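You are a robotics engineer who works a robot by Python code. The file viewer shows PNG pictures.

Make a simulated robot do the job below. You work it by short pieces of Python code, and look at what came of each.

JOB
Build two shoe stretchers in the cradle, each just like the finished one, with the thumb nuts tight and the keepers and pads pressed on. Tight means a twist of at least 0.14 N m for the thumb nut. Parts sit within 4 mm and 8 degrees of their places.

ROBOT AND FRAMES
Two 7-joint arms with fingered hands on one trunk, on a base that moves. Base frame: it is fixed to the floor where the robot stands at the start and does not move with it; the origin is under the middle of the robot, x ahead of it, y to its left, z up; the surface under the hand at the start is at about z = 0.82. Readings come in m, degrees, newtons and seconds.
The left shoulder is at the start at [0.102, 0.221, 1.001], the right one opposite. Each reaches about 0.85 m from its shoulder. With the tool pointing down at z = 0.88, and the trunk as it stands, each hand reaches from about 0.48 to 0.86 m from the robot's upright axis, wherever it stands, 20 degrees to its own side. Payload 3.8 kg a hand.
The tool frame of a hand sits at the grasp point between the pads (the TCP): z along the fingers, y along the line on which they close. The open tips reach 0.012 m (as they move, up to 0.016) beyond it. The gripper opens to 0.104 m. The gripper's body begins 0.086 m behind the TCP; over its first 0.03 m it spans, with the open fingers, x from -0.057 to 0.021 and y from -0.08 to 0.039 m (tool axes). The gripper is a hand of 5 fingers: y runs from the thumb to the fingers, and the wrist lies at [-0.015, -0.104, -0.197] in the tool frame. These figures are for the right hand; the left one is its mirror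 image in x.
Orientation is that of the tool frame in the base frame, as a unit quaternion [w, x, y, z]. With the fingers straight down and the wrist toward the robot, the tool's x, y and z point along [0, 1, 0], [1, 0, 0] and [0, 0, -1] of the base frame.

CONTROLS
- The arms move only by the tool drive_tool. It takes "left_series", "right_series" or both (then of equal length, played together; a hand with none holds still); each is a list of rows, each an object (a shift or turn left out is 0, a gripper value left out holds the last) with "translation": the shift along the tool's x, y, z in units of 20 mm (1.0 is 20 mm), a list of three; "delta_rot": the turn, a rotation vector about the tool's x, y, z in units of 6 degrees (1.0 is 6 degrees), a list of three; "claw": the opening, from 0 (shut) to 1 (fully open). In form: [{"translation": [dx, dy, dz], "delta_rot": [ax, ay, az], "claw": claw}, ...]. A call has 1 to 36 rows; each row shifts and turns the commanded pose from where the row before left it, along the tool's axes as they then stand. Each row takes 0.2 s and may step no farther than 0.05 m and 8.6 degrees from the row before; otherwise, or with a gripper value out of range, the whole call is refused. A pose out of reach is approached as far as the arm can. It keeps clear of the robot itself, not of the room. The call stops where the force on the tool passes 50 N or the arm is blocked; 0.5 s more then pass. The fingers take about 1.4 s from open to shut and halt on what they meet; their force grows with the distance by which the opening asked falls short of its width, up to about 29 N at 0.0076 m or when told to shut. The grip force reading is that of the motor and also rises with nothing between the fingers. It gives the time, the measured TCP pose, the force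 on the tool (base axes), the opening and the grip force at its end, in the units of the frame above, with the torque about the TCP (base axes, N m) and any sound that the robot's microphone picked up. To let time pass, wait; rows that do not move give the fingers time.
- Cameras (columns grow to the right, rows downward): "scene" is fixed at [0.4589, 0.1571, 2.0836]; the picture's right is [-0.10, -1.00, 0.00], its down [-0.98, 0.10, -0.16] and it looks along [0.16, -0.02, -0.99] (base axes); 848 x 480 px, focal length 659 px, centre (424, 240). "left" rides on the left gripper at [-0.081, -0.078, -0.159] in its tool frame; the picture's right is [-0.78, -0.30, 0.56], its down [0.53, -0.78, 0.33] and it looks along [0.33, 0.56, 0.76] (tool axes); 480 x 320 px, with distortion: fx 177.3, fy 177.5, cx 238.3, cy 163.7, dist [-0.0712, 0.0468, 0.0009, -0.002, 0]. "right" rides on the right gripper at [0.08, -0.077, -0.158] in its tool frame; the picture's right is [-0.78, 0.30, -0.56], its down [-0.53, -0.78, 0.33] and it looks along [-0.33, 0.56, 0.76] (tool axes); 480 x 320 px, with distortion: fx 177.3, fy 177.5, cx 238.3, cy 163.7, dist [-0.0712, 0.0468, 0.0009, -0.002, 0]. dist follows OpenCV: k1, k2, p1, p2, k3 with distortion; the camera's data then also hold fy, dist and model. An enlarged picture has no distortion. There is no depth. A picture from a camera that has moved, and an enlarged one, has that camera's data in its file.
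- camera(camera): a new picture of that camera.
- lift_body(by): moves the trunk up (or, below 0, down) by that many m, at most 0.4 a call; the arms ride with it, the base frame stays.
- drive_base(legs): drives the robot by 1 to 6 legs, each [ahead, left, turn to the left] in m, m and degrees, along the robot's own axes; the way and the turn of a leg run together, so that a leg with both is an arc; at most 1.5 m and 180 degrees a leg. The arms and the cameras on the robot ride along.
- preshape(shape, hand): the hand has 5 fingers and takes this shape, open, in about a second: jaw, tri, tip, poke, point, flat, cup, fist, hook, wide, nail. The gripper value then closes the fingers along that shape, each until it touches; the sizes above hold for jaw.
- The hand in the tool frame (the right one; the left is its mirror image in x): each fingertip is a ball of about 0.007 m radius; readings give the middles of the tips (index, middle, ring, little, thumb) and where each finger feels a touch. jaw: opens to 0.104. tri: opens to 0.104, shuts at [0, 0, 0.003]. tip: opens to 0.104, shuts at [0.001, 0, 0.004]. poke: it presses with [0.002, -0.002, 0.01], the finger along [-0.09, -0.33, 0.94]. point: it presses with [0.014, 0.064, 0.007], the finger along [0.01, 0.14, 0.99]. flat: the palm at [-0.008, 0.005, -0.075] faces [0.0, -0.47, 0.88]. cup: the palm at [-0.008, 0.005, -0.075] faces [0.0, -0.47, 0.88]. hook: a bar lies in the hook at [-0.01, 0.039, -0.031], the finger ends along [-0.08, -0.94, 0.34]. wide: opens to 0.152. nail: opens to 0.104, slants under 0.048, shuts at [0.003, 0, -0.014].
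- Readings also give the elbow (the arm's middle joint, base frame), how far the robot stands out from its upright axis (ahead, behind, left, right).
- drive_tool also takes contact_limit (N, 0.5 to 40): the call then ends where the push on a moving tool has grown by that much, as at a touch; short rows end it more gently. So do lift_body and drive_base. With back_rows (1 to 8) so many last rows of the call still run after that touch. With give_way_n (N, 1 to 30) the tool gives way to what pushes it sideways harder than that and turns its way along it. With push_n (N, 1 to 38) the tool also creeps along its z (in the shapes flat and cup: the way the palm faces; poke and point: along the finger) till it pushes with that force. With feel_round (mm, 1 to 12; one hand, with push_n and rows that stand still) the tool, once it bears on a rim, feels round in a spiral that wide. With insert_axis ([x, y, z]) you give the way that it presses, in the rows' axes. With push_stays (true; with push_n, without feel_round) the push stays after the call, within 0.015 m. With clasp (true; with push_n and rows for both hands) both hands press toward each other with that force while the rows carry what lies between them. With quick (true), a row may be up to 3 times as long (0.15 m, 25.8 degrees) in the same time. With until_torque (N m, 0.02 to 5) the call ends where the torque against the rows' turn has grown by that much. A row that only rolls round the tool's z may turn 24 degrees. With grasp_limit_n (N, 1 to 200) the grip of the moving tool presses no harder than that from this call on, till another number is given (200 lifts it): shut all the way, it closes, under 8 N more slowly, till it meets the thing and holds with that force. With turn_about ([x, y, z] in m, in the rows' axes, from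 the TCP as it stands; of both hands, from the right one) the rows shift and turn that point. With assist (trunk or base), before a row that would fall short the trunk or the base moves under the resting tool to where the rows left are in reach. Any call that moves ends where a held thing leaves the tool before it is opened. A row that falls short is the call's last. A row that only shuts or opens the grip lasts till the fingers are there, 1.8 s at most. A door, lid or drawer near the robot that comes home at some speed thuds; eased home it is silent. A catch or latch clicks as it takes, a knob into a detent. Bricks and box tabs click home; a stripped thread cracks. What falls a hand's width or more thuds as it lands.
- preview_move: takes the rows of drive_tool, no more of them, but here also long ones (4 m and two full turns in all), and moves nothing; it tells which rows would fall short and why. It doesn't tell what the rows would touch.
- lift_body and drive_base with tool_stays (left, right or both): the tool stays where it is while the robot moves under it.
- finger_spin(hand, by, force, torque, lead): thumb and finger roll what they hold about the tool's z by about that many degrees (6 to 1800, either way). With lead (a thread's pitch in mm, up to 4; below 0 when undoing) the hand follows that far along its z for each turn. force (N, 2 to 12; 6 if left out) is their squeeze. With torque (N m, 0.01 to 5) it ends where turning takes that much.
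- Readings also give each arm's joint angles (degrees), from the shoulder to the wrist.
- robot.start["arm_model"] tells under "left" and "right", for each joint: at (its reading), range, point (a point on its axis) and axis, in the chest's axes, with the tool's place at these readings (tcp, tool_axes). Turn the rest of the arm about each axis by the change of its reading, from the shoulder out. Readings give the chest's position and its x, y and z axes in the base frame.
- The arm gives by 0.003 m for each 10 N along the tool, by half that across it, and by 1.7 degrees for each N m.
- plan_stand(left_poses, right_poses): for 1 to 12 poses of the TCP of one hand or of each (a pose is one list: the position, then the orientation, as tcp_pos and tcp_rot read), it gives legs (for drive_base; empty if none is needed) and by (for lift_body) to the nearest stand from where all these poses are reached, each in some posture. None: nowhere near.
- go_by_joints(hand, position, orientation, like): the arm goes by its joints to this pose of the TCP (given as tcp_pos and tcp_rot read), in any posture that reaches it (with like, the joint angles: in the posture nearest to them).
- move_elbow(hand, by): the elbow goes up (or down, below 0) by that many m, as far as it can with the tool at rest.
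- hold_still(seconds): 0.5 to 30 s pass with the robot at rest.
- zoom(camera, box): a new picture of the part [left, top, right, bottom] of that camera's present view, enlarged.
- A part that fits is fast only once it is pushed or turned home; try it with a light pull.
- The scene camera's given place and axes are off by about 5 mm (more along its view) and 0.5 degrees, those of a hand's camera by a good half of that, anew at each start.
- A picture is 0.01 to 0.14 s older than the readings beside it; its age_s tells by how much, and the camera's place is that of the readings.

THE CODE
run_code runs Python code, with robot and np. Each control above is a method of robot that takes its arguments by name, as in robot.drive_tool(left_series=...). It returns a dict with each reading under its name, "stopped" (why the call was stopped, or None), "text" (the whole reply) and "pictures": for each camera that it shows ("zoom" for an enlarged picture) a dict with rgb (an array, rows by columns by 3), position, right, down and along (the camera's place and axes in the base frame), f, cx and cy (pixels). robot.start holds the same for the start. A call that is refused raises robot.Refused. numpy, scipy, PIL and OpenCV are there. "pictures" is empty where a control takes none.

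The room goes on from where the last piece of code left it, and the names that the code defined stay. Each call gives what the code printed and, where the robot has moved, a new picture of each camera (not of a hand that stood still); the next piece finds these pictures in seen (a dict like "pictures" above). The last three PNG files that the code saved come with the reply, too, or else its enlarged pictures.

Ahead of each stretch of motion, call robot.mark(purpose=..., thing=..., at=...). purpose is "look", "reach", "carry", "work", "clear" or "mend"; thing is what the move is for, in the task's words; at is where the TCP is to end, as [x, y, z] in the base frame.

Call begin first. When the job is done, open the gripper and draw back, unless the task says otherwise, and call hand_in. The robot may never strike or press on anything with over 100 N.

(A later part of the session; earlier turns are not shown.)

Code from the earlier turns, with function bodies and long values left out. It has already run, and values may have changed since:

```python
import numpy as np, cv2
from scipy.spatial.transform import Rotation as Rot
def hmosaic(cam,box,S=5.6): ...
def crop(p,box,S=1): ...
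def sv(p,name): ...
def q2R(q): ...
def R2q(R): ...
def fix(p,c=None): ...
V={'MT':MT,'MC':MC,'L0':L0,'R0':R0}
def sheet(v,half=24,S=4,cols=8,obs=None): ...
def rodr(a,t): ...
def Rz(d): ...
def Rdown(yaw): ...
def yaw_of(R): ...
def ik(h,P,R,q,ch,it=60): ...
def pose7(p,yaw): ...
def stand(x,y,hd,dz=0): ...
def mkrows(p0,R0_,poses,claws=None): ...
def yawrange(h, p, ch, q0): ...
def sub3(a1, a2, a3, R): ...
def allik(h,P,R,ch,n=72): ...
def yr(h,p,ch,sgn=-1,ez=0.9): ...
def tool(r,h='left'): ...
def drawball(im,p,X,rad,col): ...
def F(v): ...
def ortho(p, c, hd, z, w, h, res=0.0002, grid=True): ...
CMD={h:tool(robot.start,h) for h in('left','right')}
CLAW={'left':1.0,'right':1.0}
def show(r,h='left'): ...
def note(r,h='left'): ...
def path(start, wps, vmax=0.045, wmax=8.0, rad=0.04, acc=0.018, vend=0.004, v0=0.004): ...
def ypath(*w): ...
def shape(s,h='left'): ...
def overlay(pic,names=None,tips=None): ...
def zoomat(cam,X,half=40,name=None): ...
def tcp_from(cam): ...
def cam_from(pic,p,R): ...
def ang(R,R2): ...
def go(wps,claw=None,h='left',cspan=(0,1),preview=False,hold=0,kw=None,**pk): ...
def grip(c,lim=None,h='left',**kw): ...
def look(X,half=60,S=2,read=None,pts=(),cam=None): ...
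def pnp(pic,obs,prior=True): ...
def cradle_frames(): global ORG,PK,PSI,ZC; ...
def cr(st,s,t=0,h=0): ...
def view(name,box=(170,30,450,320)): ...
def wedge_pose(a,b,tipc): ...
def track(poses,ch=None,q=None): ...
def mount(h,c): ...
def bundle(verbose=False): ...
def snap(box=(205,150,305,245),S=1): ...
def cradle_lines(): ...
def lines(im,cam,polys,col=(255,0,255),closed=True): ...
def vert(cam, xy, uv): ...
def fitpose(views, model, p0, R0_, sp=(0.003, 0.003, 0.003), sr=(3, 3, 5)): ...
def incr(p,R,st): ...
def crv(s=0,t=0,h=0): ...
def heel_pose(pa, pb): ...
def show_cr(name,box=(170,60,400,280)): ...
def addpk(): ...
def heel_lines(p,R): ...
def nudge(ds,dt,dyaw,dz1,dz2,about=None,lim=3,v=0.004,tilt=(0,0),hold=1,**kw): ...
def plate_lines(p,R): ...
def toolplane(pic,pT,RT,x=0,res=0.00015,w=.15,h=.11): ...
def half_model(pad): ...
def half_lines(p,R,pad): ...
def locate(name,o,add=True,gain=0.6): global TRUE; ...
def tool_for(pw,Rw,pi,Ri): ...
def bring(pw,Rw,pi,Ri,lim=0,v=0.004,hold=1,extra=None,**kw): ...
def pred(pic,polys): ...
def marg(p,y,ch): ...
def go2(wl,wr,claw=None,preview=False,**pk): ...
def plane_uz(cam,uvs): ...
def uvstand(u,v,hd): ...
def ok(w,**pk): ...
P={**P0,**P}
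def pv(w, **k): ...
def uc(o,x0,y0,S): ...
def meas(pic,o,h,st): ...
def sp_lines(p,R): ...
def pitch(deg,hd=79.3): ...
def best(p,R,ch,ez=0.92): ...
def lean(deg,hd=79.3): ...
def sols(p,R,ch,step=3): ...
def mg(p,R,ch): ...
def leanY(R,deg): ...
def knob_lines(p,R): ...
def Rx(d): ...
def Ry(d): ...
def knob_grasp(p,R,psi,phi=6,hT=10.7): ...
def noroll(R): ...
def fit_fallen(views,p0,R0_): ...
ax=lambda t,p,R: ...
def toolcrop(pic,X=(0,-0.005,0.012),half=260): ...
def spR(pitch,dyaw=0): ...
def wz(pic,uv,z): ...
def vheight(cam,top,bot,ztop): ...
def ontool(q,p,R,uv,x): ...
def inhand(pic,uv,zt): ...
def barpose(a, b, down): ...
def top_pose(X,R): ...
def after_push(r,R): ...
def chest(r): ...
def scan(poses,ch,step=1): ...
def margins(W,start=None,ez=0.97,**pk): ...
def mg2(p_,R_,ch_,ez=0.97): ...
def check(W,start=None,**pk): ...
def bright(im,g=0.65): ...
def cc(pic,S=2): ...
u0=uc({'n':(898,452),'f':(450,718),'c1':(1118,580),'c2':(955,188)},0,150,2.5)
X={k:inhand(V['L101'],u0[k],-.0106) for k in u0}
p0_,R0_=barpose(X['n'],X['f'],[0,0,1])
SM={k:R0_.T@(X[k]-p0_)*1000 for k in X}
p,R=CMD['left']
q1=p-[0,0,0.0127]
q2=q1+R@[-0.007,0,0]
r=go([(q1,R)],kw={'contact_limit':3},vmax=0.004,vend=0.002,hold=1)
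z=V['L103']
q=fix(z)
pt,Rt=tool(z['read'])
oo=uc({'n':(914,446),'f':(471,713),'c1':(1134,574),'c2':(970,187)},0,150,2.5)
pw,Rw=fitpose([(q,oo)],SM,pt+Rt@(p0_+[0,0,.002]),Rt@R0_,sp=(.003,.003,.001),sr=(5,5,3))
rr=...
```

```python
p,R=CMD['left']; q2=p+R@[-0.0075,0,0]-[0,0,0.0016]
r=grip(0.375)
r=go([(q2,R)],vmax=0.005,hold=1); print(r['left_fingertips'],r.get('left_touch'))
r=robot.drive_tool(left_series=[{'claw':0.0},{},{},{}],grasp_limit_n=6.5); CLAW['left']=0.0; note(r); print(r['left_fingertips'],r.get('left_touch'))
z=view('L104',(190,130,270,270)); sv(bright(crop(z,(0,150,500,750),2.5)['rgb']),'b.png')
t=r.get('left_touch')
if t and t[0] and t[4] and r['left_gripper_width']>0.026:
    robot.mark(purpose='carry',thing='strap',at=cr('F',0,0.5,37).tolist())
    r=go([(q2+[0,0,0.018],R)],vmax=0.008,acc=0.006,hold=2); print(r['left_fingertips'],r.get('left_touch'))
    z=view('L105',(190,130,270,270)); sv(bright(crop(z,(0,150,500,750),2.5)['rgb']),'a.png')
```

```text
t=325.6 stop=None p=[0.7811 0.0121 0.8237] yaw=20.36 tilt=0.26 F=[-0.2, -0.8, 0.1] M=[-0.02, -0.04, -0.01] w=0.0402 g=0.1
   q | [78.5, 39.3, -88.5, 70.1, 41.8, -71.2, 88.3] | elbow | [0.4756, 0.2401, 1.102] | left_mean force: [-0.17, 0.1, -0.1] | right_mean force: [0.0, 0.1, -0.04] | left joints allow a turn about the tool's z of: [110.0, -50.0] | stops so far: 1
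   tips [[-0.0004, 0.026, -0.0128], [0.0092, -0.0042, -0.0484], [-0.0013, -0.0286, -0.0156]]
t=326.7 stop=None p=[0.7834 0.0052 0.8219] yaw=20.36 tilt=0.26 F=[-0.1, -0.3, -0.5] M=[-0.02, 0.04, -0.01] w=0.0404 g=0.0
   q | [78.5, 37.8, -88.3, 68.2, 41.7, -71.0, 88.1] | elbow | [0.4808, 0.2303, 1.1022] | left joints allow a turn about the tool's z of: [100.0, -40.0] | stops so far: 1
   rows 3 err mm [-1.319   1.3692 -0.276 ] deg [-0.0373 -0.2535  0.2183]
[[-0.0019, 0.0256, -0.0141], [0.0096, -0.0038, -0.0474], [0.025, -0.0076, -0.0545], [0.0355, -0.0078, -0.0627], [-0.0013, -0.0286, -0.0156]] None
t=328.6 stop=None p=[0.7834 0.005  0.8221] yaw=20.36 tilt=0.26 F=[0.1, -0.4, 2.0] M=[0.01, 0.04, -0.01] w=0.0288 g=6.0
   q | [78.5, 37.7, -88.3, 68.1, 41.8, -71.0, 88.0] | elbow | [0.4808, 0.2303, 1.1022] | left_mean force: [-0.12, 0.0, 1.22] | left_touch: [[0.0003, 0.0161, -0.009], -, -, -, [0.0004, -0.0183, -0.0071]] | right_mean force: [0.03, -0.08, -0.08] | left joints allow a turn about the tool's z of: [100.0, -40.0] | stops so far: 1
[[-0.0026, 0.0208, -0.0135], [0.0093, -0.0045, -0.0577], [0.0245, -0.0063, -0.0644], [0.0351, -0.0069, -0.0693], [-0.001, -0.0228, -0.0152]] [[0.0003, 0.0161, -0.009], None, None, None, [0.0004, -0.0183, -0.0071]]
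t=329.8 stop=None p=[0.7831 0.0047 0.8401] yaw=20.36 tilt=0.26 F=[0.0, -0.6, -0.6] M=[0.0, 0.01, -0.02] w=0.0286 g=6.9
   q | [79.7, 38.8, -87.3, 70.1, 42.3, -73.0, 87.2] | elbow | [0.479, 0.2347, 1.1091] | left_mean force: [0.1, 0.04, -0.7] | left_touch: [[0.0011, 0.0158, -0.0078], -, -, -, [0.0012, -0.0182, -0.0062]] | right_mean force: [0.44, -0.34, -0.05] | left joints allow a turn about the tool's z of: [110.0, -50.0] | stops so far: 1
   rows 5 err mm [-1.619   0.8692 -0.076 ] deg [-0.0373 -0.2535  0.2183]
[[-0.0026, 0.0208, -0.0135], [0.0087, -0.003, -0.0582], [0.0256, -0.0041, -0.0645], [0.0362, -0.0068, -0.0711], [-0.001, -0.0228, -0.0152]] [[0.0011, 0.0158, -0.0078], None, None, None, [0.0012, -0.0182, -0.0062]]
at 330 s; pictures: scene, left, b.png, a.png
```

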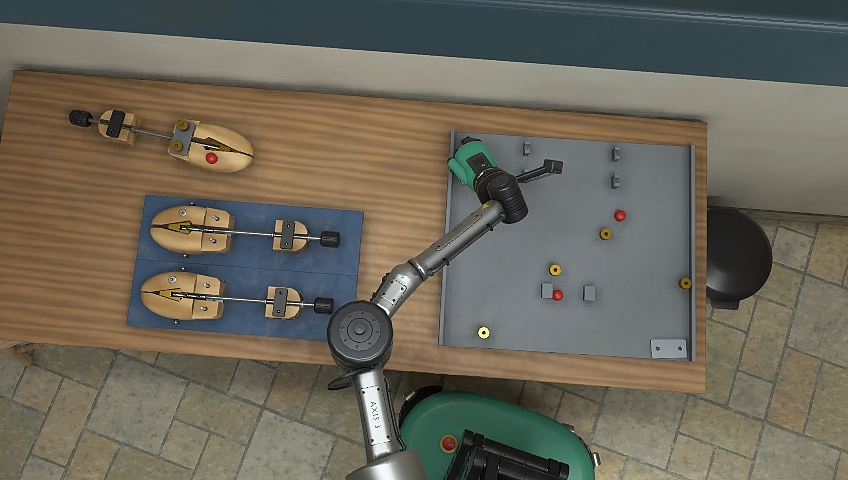

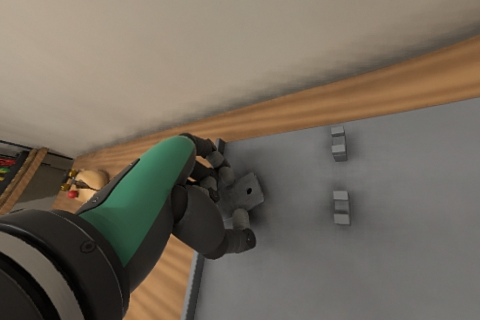

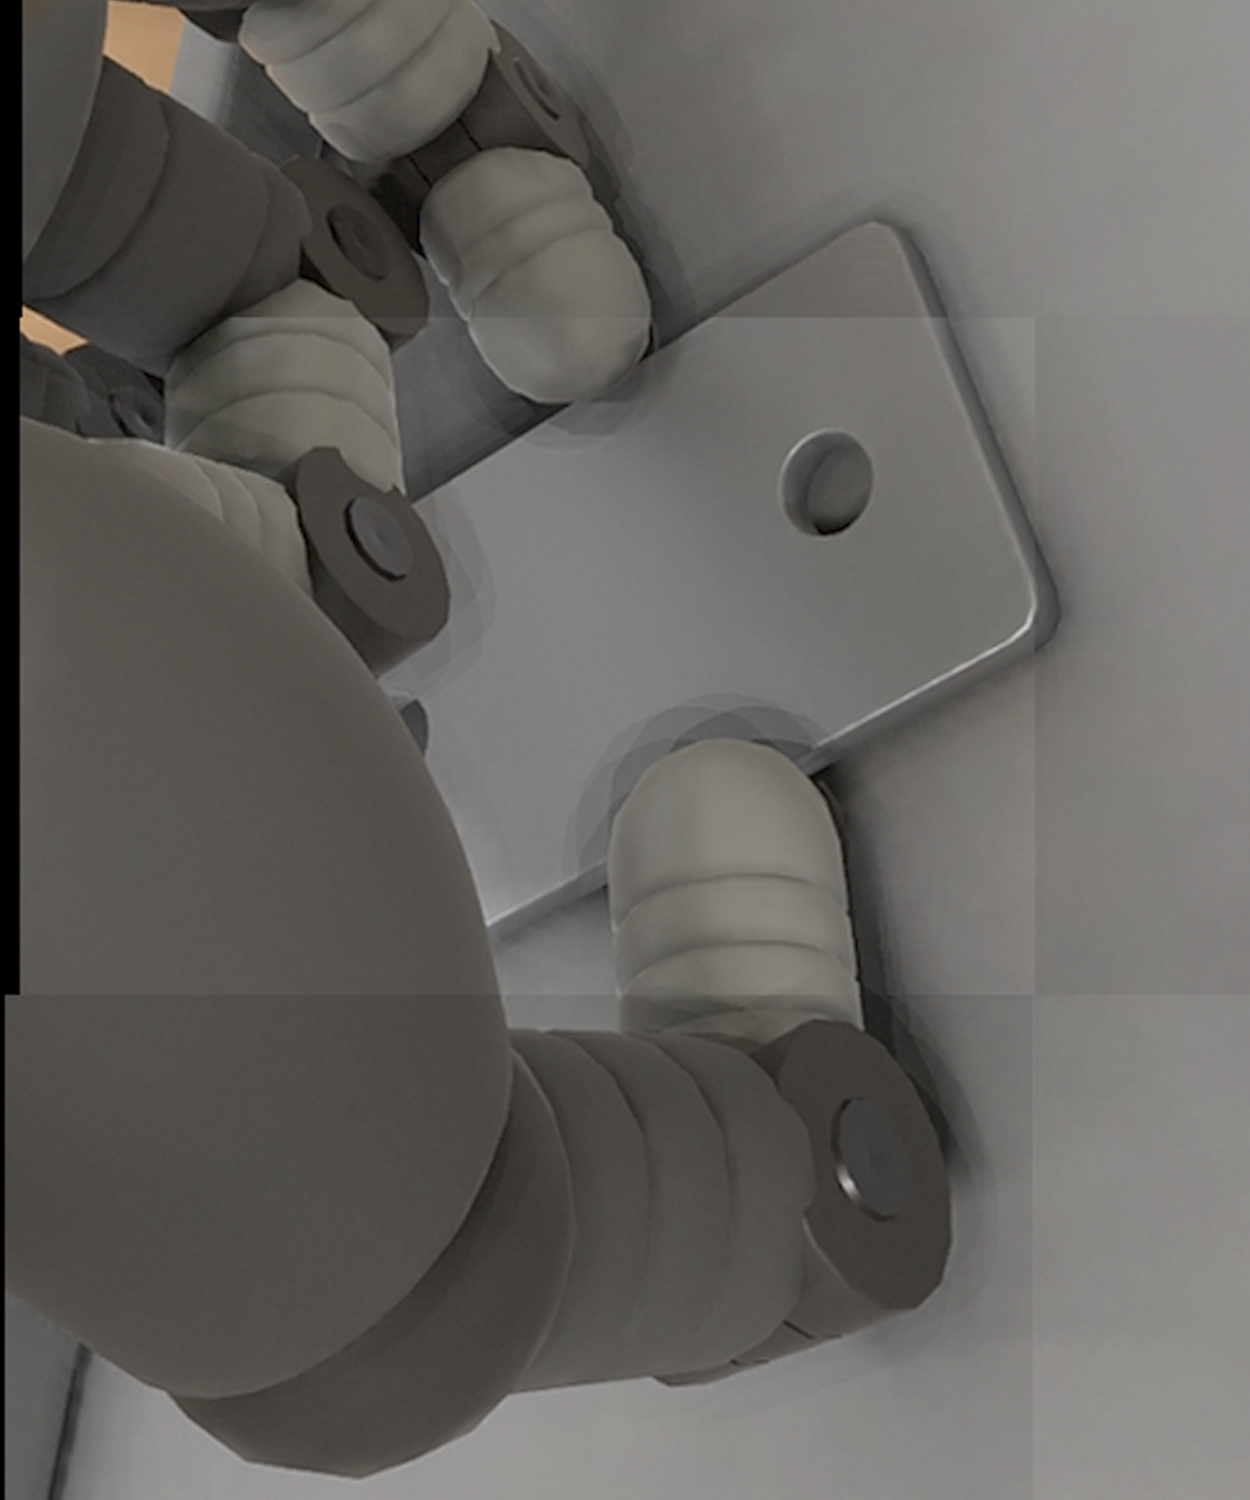

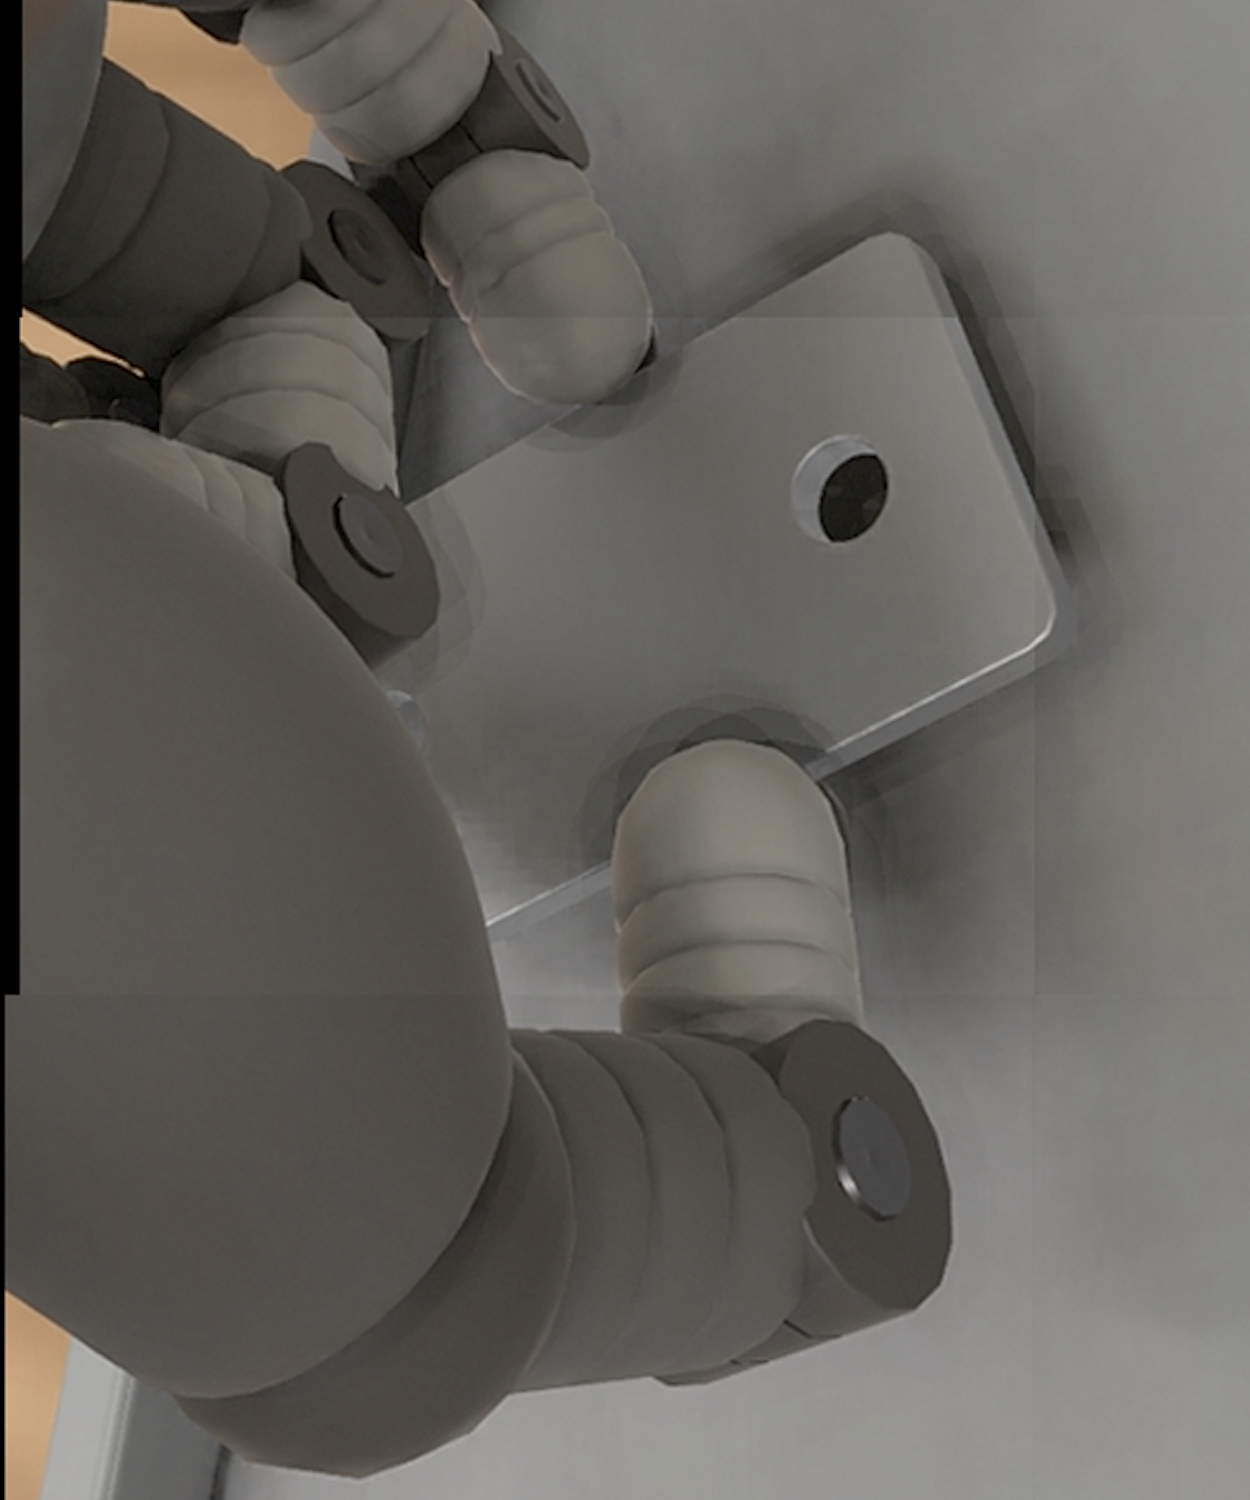

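```python
def strapfit(name,obs,prev=None,cam=None):
    z=V[name]; q=cam or fix(z); pt,Rt=tool(z['read']) if cam is None else tcp_from(cam)
    pi_,Ri_=prev
    pw,Rw=fitpose([(q,obs)],SM,pt+Rt@pi_,Rt@Ri_,sp=(.002,.002,.0008),sr=(6,6,3))
    print('in hand',Rt.T@(pw-pt)*1000,np.degrees(Rot.from_matrix(R0_.T@Rt.T@Rw).as_rotvec())); return Rt.T@(pw-pt),Rt.T@Rw,pw,Rw
SM['fe']=np.array([2.0,-17.5,0])
a=inhand(V['L104'],uc({'e':(428,722)},0,150,2.5)['e'],-.0099)
pis,Ris,_,_=strapfit('L104',uc({'n':(826,482),'c1':(1035,612),'c2':(888,224)},0,150,2.5),(np.array([.005,-.002,-.0099]),R0_))
SM['fe']=Ris.T@(a-pis)*1000; print(SM['fe'])
pis,Ris,_,_=strapfit('L105',uc({'n':(840,488),'c1':(1054,620),'c2':(905,234),'fe':(424,720)},0,150,2.5),(pis+[0,0,.001],Ris))
p,R=CMD['left']
W=[(p+[-0.002,0.01,0.018],R),(np.array([0.755,0.20,0.865]),Rdown(42))]
if check(W,vmax=0.03,acc=0.008)>12 and ok(W,vmax=0.03,acc=0.008):
    r=go(W,vmax=0.03,acc=0.008,rad=0.015); print(r['left_fingertips'],r.get('left_touch'))
    z=view('L106',(190,130,270,270)); sv(bright(crop(z,(0,150,500,750),2.5)['rgb']),'a.png')
```

```text
fit res [0.6, -0.1, -0.2, 0.0, -0.3, 0.2]
  shift [1.2533 0.8353 0.342 ] turn [ 0.5342 -0.5314 -0.9186] sd [0.54 0.68 0.79] [2.14 1.1  0.55]
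in hand [  5.3462  -0.5331 -10.237 ] [-0.3207  0.6782 -0.9213]
[  0.5971 -17.9152  -0.432 ]
fit res [0.6, -0.3, -0.4, 0.3, 0.1, -0.5, -0.3, 0.4]
  shift [-0.1669 -0.0364 -0.5878] turn [ 3.0486  0.8035 -0.157 ] sd [0.24 0.44 0.65] [0.8  0.98 0.32]
in hand [ 5.3715 -0.7045 -8.6499] [-3.4624  0.9216 -1.1089]
margins [45, 44, 43, 42, 41, 40, 39, 38, 38, 38] lowest elbow 0.937
10 rows: every row is in reach
t=332.3 stop=None p=[0.7522 0.1999 0.8643] yaw=42.20 tilt=0.23 F=[0.3, 0.1, 0.0] M=[0.0, 0.03, 0.01] w=0.0284 g=6.7
   q | [76.8, 66.0, -84.0, 89.4, 44.4, -81.3, 98.0] | elbow | [0.4309, 0.3633, 1.1339] | left_touch: [[0.0007, 0.0165, -0.0078], -, -, -, [0.0, -0.0179, -0.0067]] | left joints allow a turn about the tool's z of: [150.0, -80.0] | stops so far: 1
   rows 10 err mm [-2.8 -0.1 -0.7] deg [ 0.2094 -0.0932  0.203 ]
[[-0.0026, 0.0208, -0.0135], [0.0083, -0.002, -0.0596], [0.0256, -0.0041, -0.0645], [0.0362, -0.0068, -0.0711], [-0.0035, -0.0232, -0.0148]] [[0.0007, 0.0165, -0.0078], None, None, None, [0.0, -0.0179, -0.0067]]
at 332 s; pictures: scene, left, a.png
```

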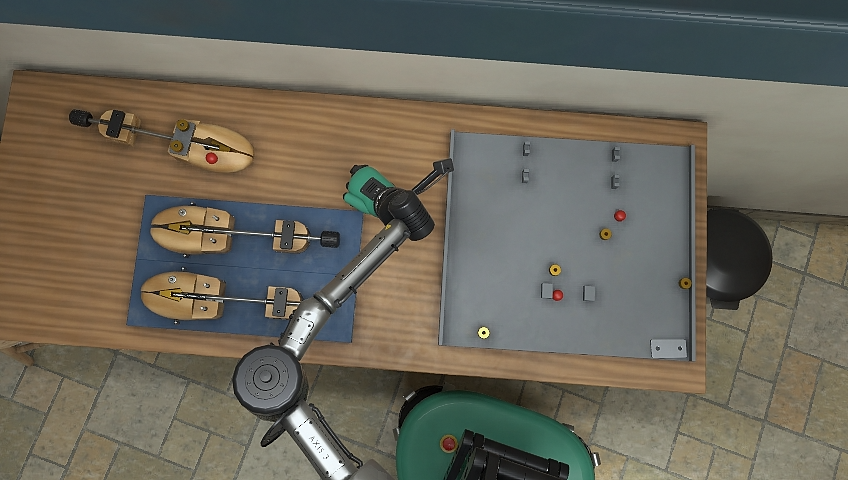

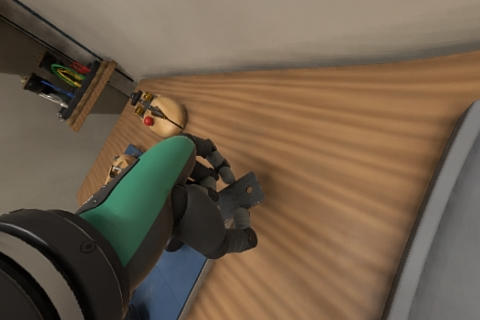

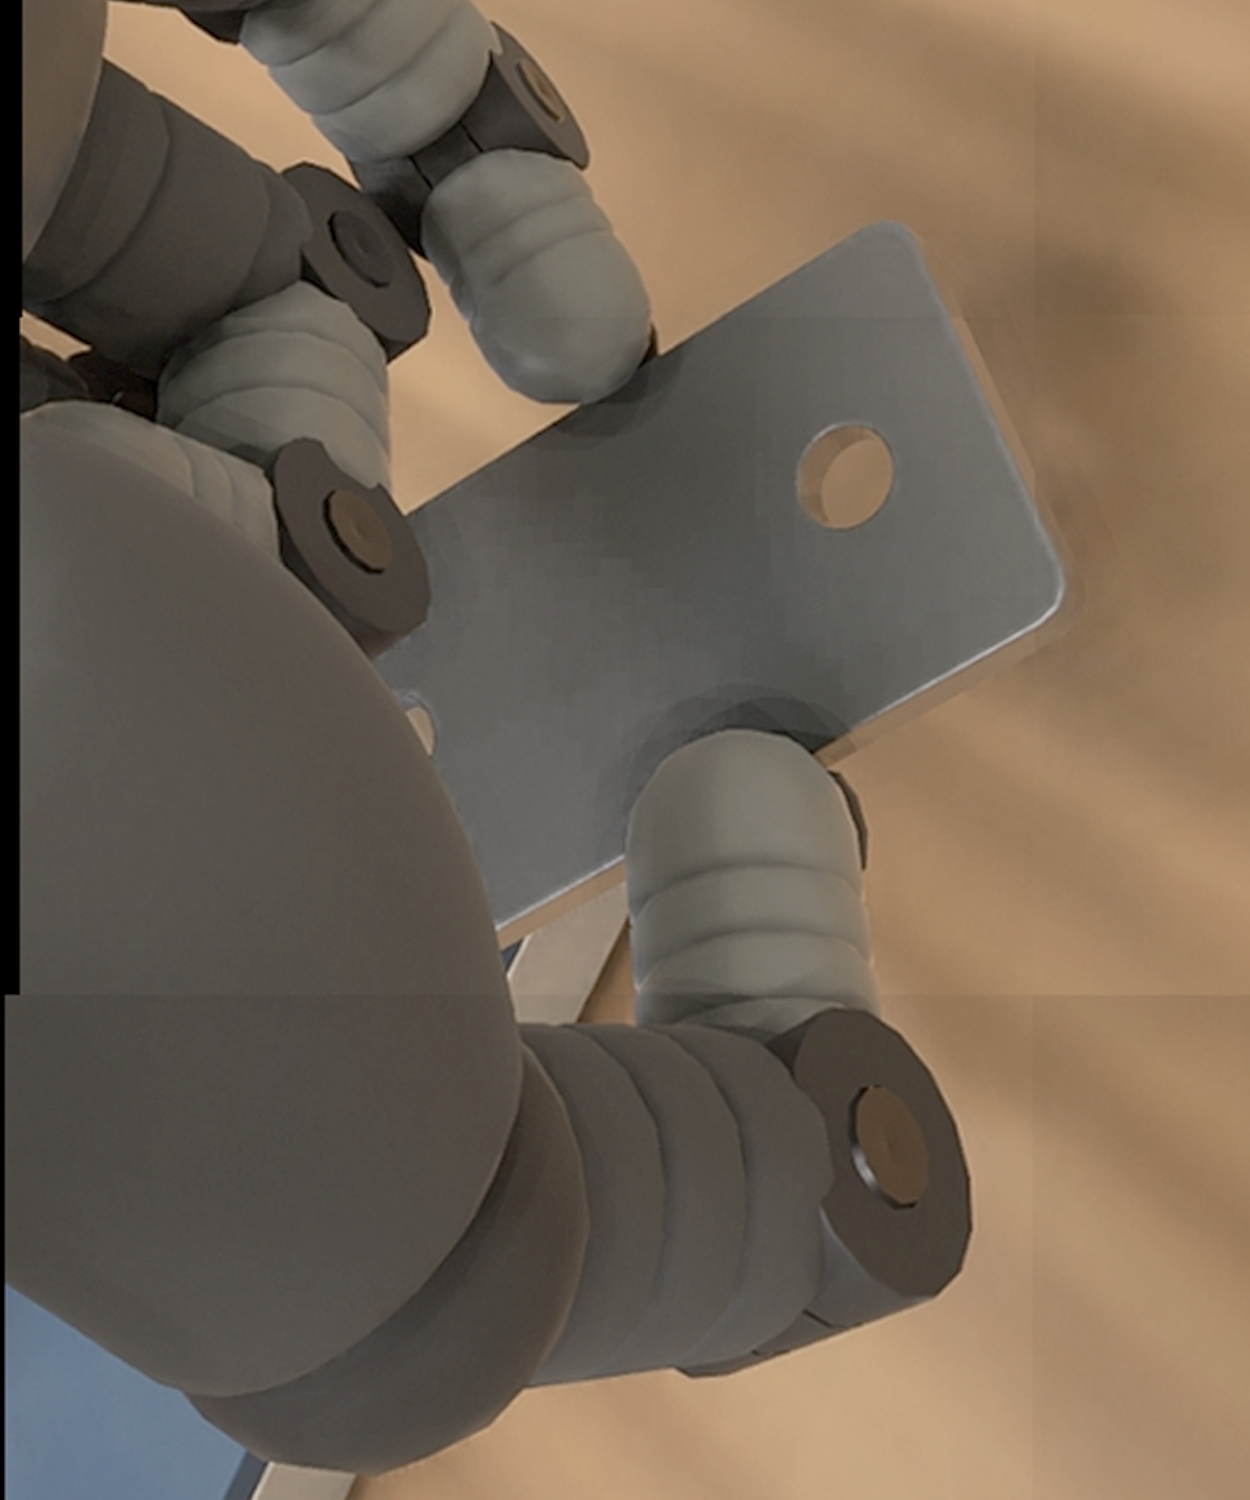

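```python
pis,Ris,_,_=strapfit('L106',uc({'n':(845,476),'c1':(1063,596),'c2':(905,224),'fe':(437,724)},0,150,2.5),(pis,Ris))
pS=(P['sFl']+P['sFr'])/2; _,RS=barpose(P['sFr']*[1,1,0],P['sFl']*[1,1,0],[0,0,-1]); print(incr(pS,RS@Rz(180),'F'))
tp,tR=tool_for(pS+[0,0,0.012],RS,pis,Ris); print(tp,yaw_of(tR),ang(tR,Rdown(yaw_of(tR))))
p,R=CMD['left']
W=[(np.array([0.745,0.30,0.893]),Rdown(55)),(tp+crv(-40,0,4),tR),(tp,tR)]
if check(W,vmax=0.035,acc=0.008)>12 and ok(W,vmax=0.035,acc=0.008):
    r=go(W,vmax=0.035,acc=0.008,hold=2); print(r['left_fingertips'],r.get('left_touch'))
    z=view('L107',(170,70,380,290)); sv(overlay(z),'a.png')
    V['S107']=zoomat('scene',cr('F',10,0,50),half=70); sv(overlay(crop(V['S107'],(0,0,848,480),2),['sFl','sFr','padF']),'c.png')
```

```text
fit res [1.1, -0.4, -0.6, 0.4, 0.0, -0.6, -0.4, 0.5]
  shift [ 0.5626  0.777  -0.5214] turn [-0.8276  0.6867  2.1373] sd [0.12 0.49 0.65] [0.96 0.82 0.34]
in hand [ 5.5683  0.2323 -8.1248] [-3.3114 -0.2074  0.9956]
(array([-0.33,  0.5 , 57.  ]), array([ 0.  ,  0.  , -0.16]))
[0.7201 0.5009 0.9007] 78.90078830226402 [-0.4461 -3.2877 -0.0056]
margins [38, 38, 37, 35, 34, 34, 33, 32, 33, 32, 18, 37, 38] lowest elbow 0.937
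13 rows: every row is in reach
t=335.4 stop=None p=[0.7169 0.5016 0.8996] yaw=79.22 tilt=3.44 F=[-0.5, 0.2, -0.5] M=[-0.02, 0.02, 0.02] w=0.0284 g=7.0
   q | [74.1, 89.1, -81.4, 76.5, 54.5, -77.5, 101.2] | elbow | [0.349, 0.439, 1.1676] | left_mean force: [-0.15, -0.2, -0.23] | left_touch: [[0.0015, 0.0175, -0.0076], -, -, -, [0.0022, -0.0167, -0.0066]] | right_mean force: [0.12, 0.05, 0.16] | left joints allow a turn about the tool's z of: [70.0, -50.0] | stops so far: 1
   rows 15 err mm [-3.2387  0.7221 -1.14  ] deg [ 0.1046 -0.1336  0.3147]
[[-0.0026, 0.0208, -0.0135], [0.0083, -0.002, -0.0596], [0.0256, -0.0041, -0.0645], [0.0362, -0.0068, -0.0711], [-0.0023, -0.0227, -0.0154]] [[0.0015, 0.0175, -0.0076], None, None, None, [0.0022, -0.0167, -0.0066]]
at 335 s; pictures: scene, left, a.png, c.png
```

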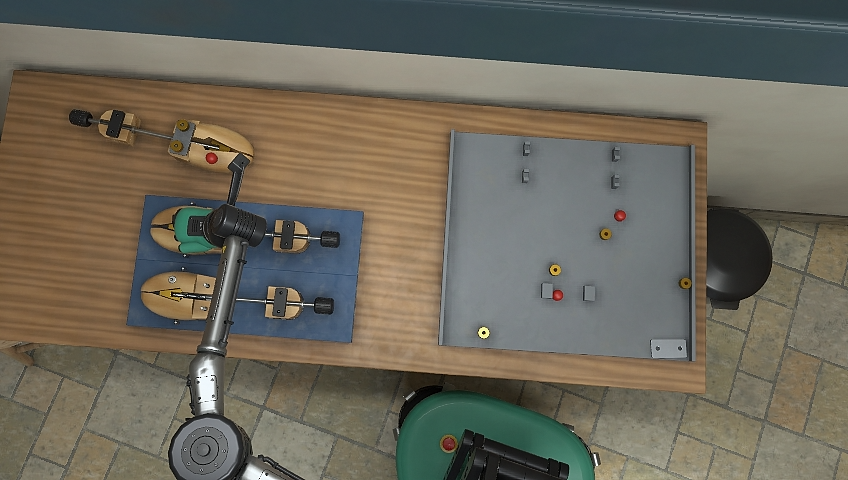

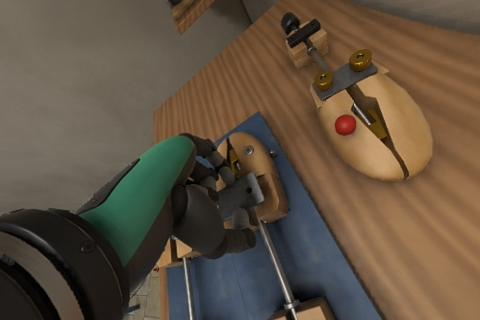

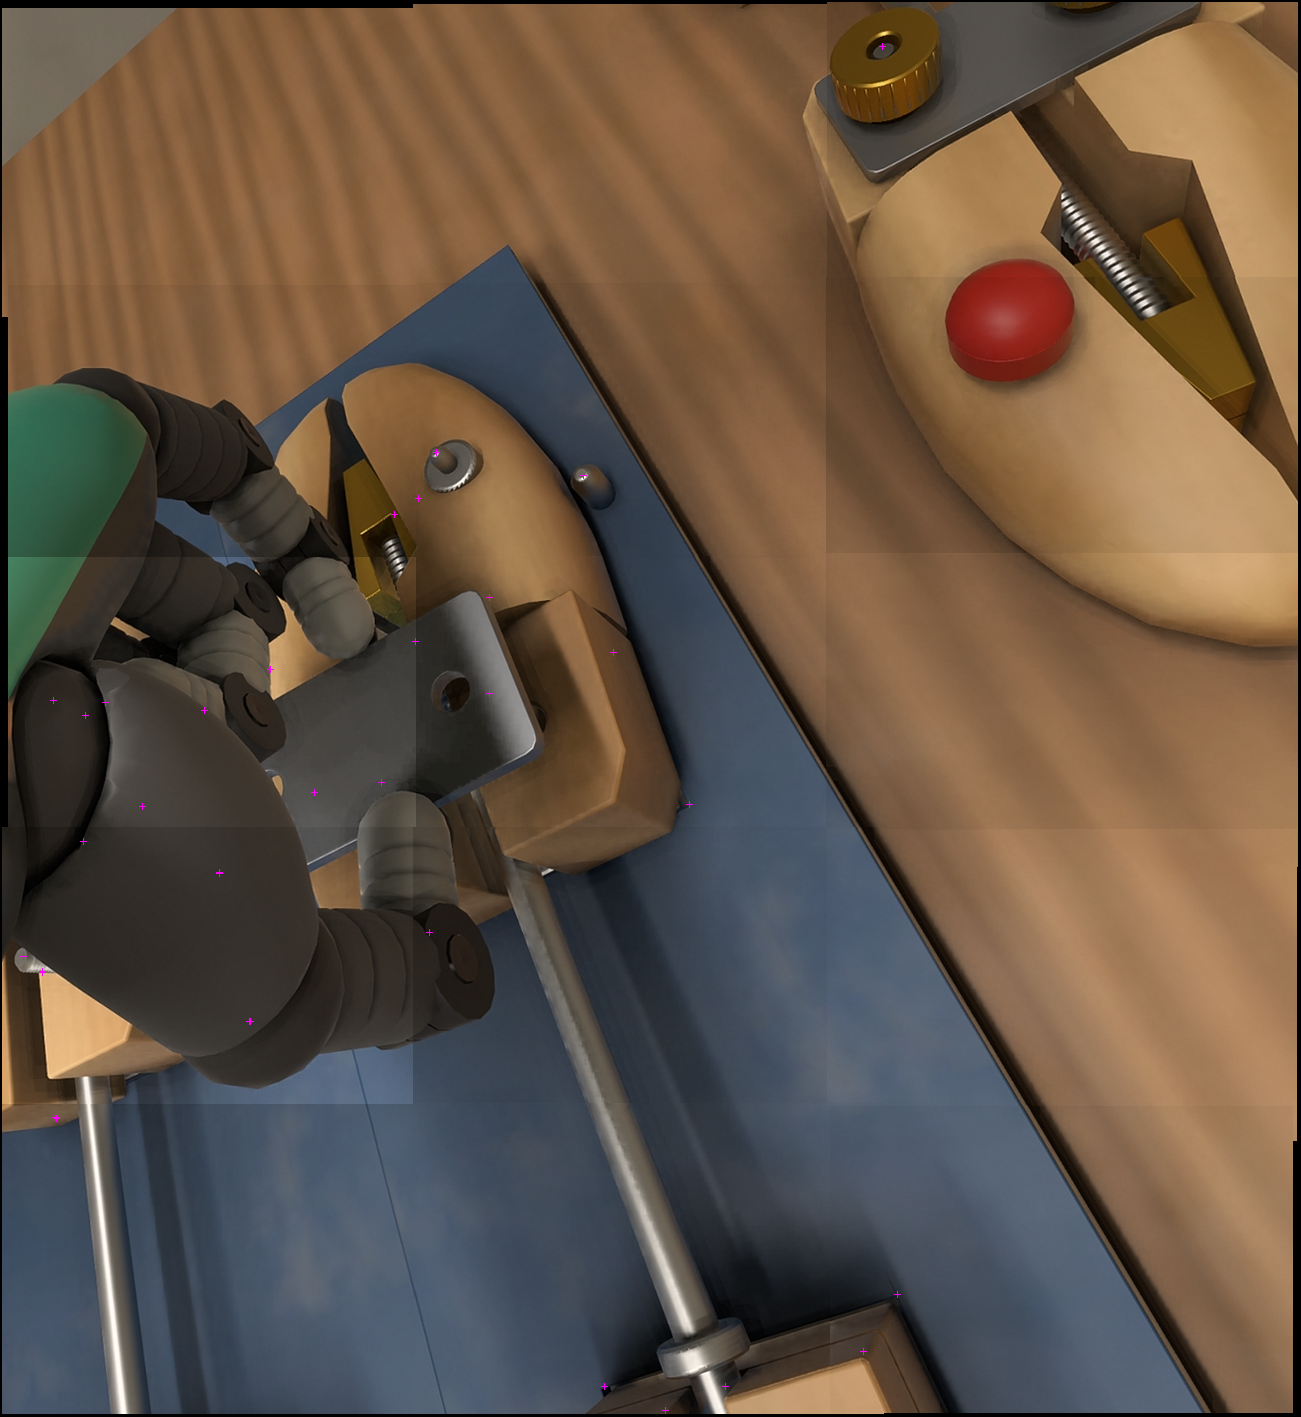

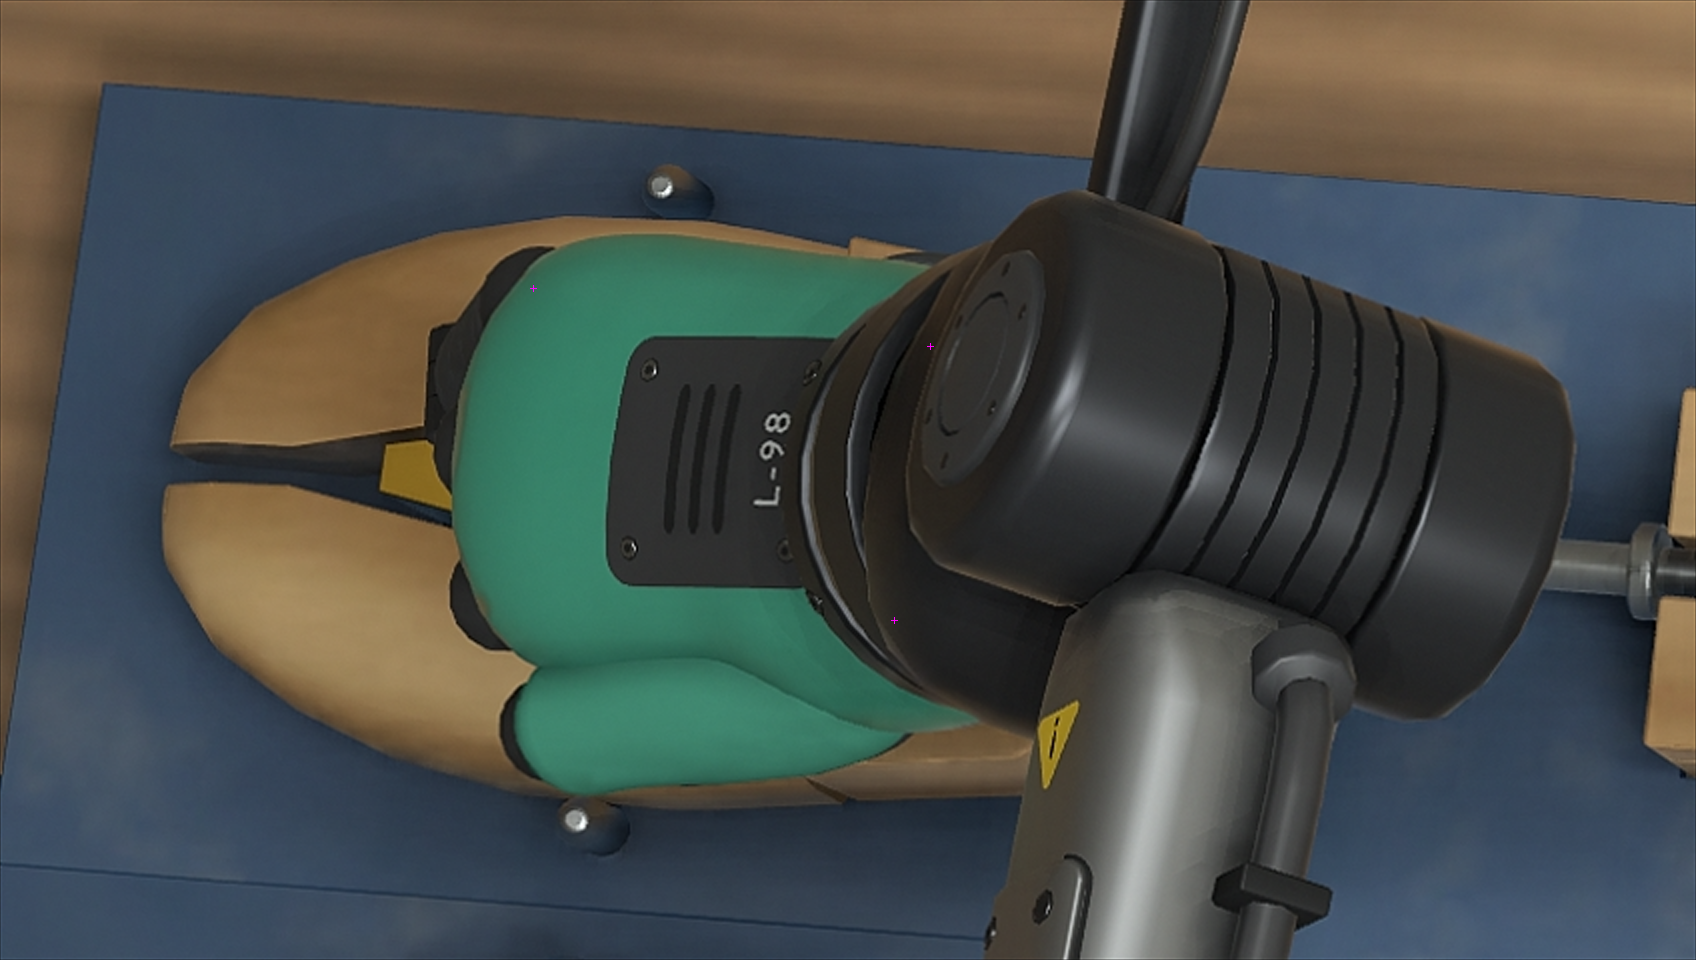

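```python
z=V['L107']; S2r=crop(V['S107'],(0,0,848,480),2)
P.update(meas(S2r,{'cFL':(103,83)},0,'F')); print(meas(S2r,{'post0':(660,187),'post1':(575,819)},13,'F'),incr(P['post0'],np.eye(3),'F'),incr(P['post1'],np.eye(3),'F'))
sv(bright(crop(z,(240,420,720,900),3.2)['rgb']),'a.png')
sv(np.hstack([bright(crop(z,(0,900,160,1140),3.2)['rgb']),bright(crop(z,(760,1180,960,1420),3.2)['rgb']),bright(crop(z,(430,180,590,420),3.2)['rgb'])]),'b.png')
```

```text
cFL [154.07 -62.59   0.  ]; 
post0 [ 59.33 -50.17  13.  ]; post1 [59.34 50.1  13.  ]; 
{'post0': array([0.7751, 0.5515, 0.8525]), 'post1': array([0.6765, 0.5701, 0.8525])} (array([ 58.91, -50.36,  12.85]), array([  0.  ,   0.  , -79.35])) (array([59.18, 49.94, 13.02]), array([  0.  ,   0.  , -79.35]))
at 335 s; pictures: a.png, b.png
```

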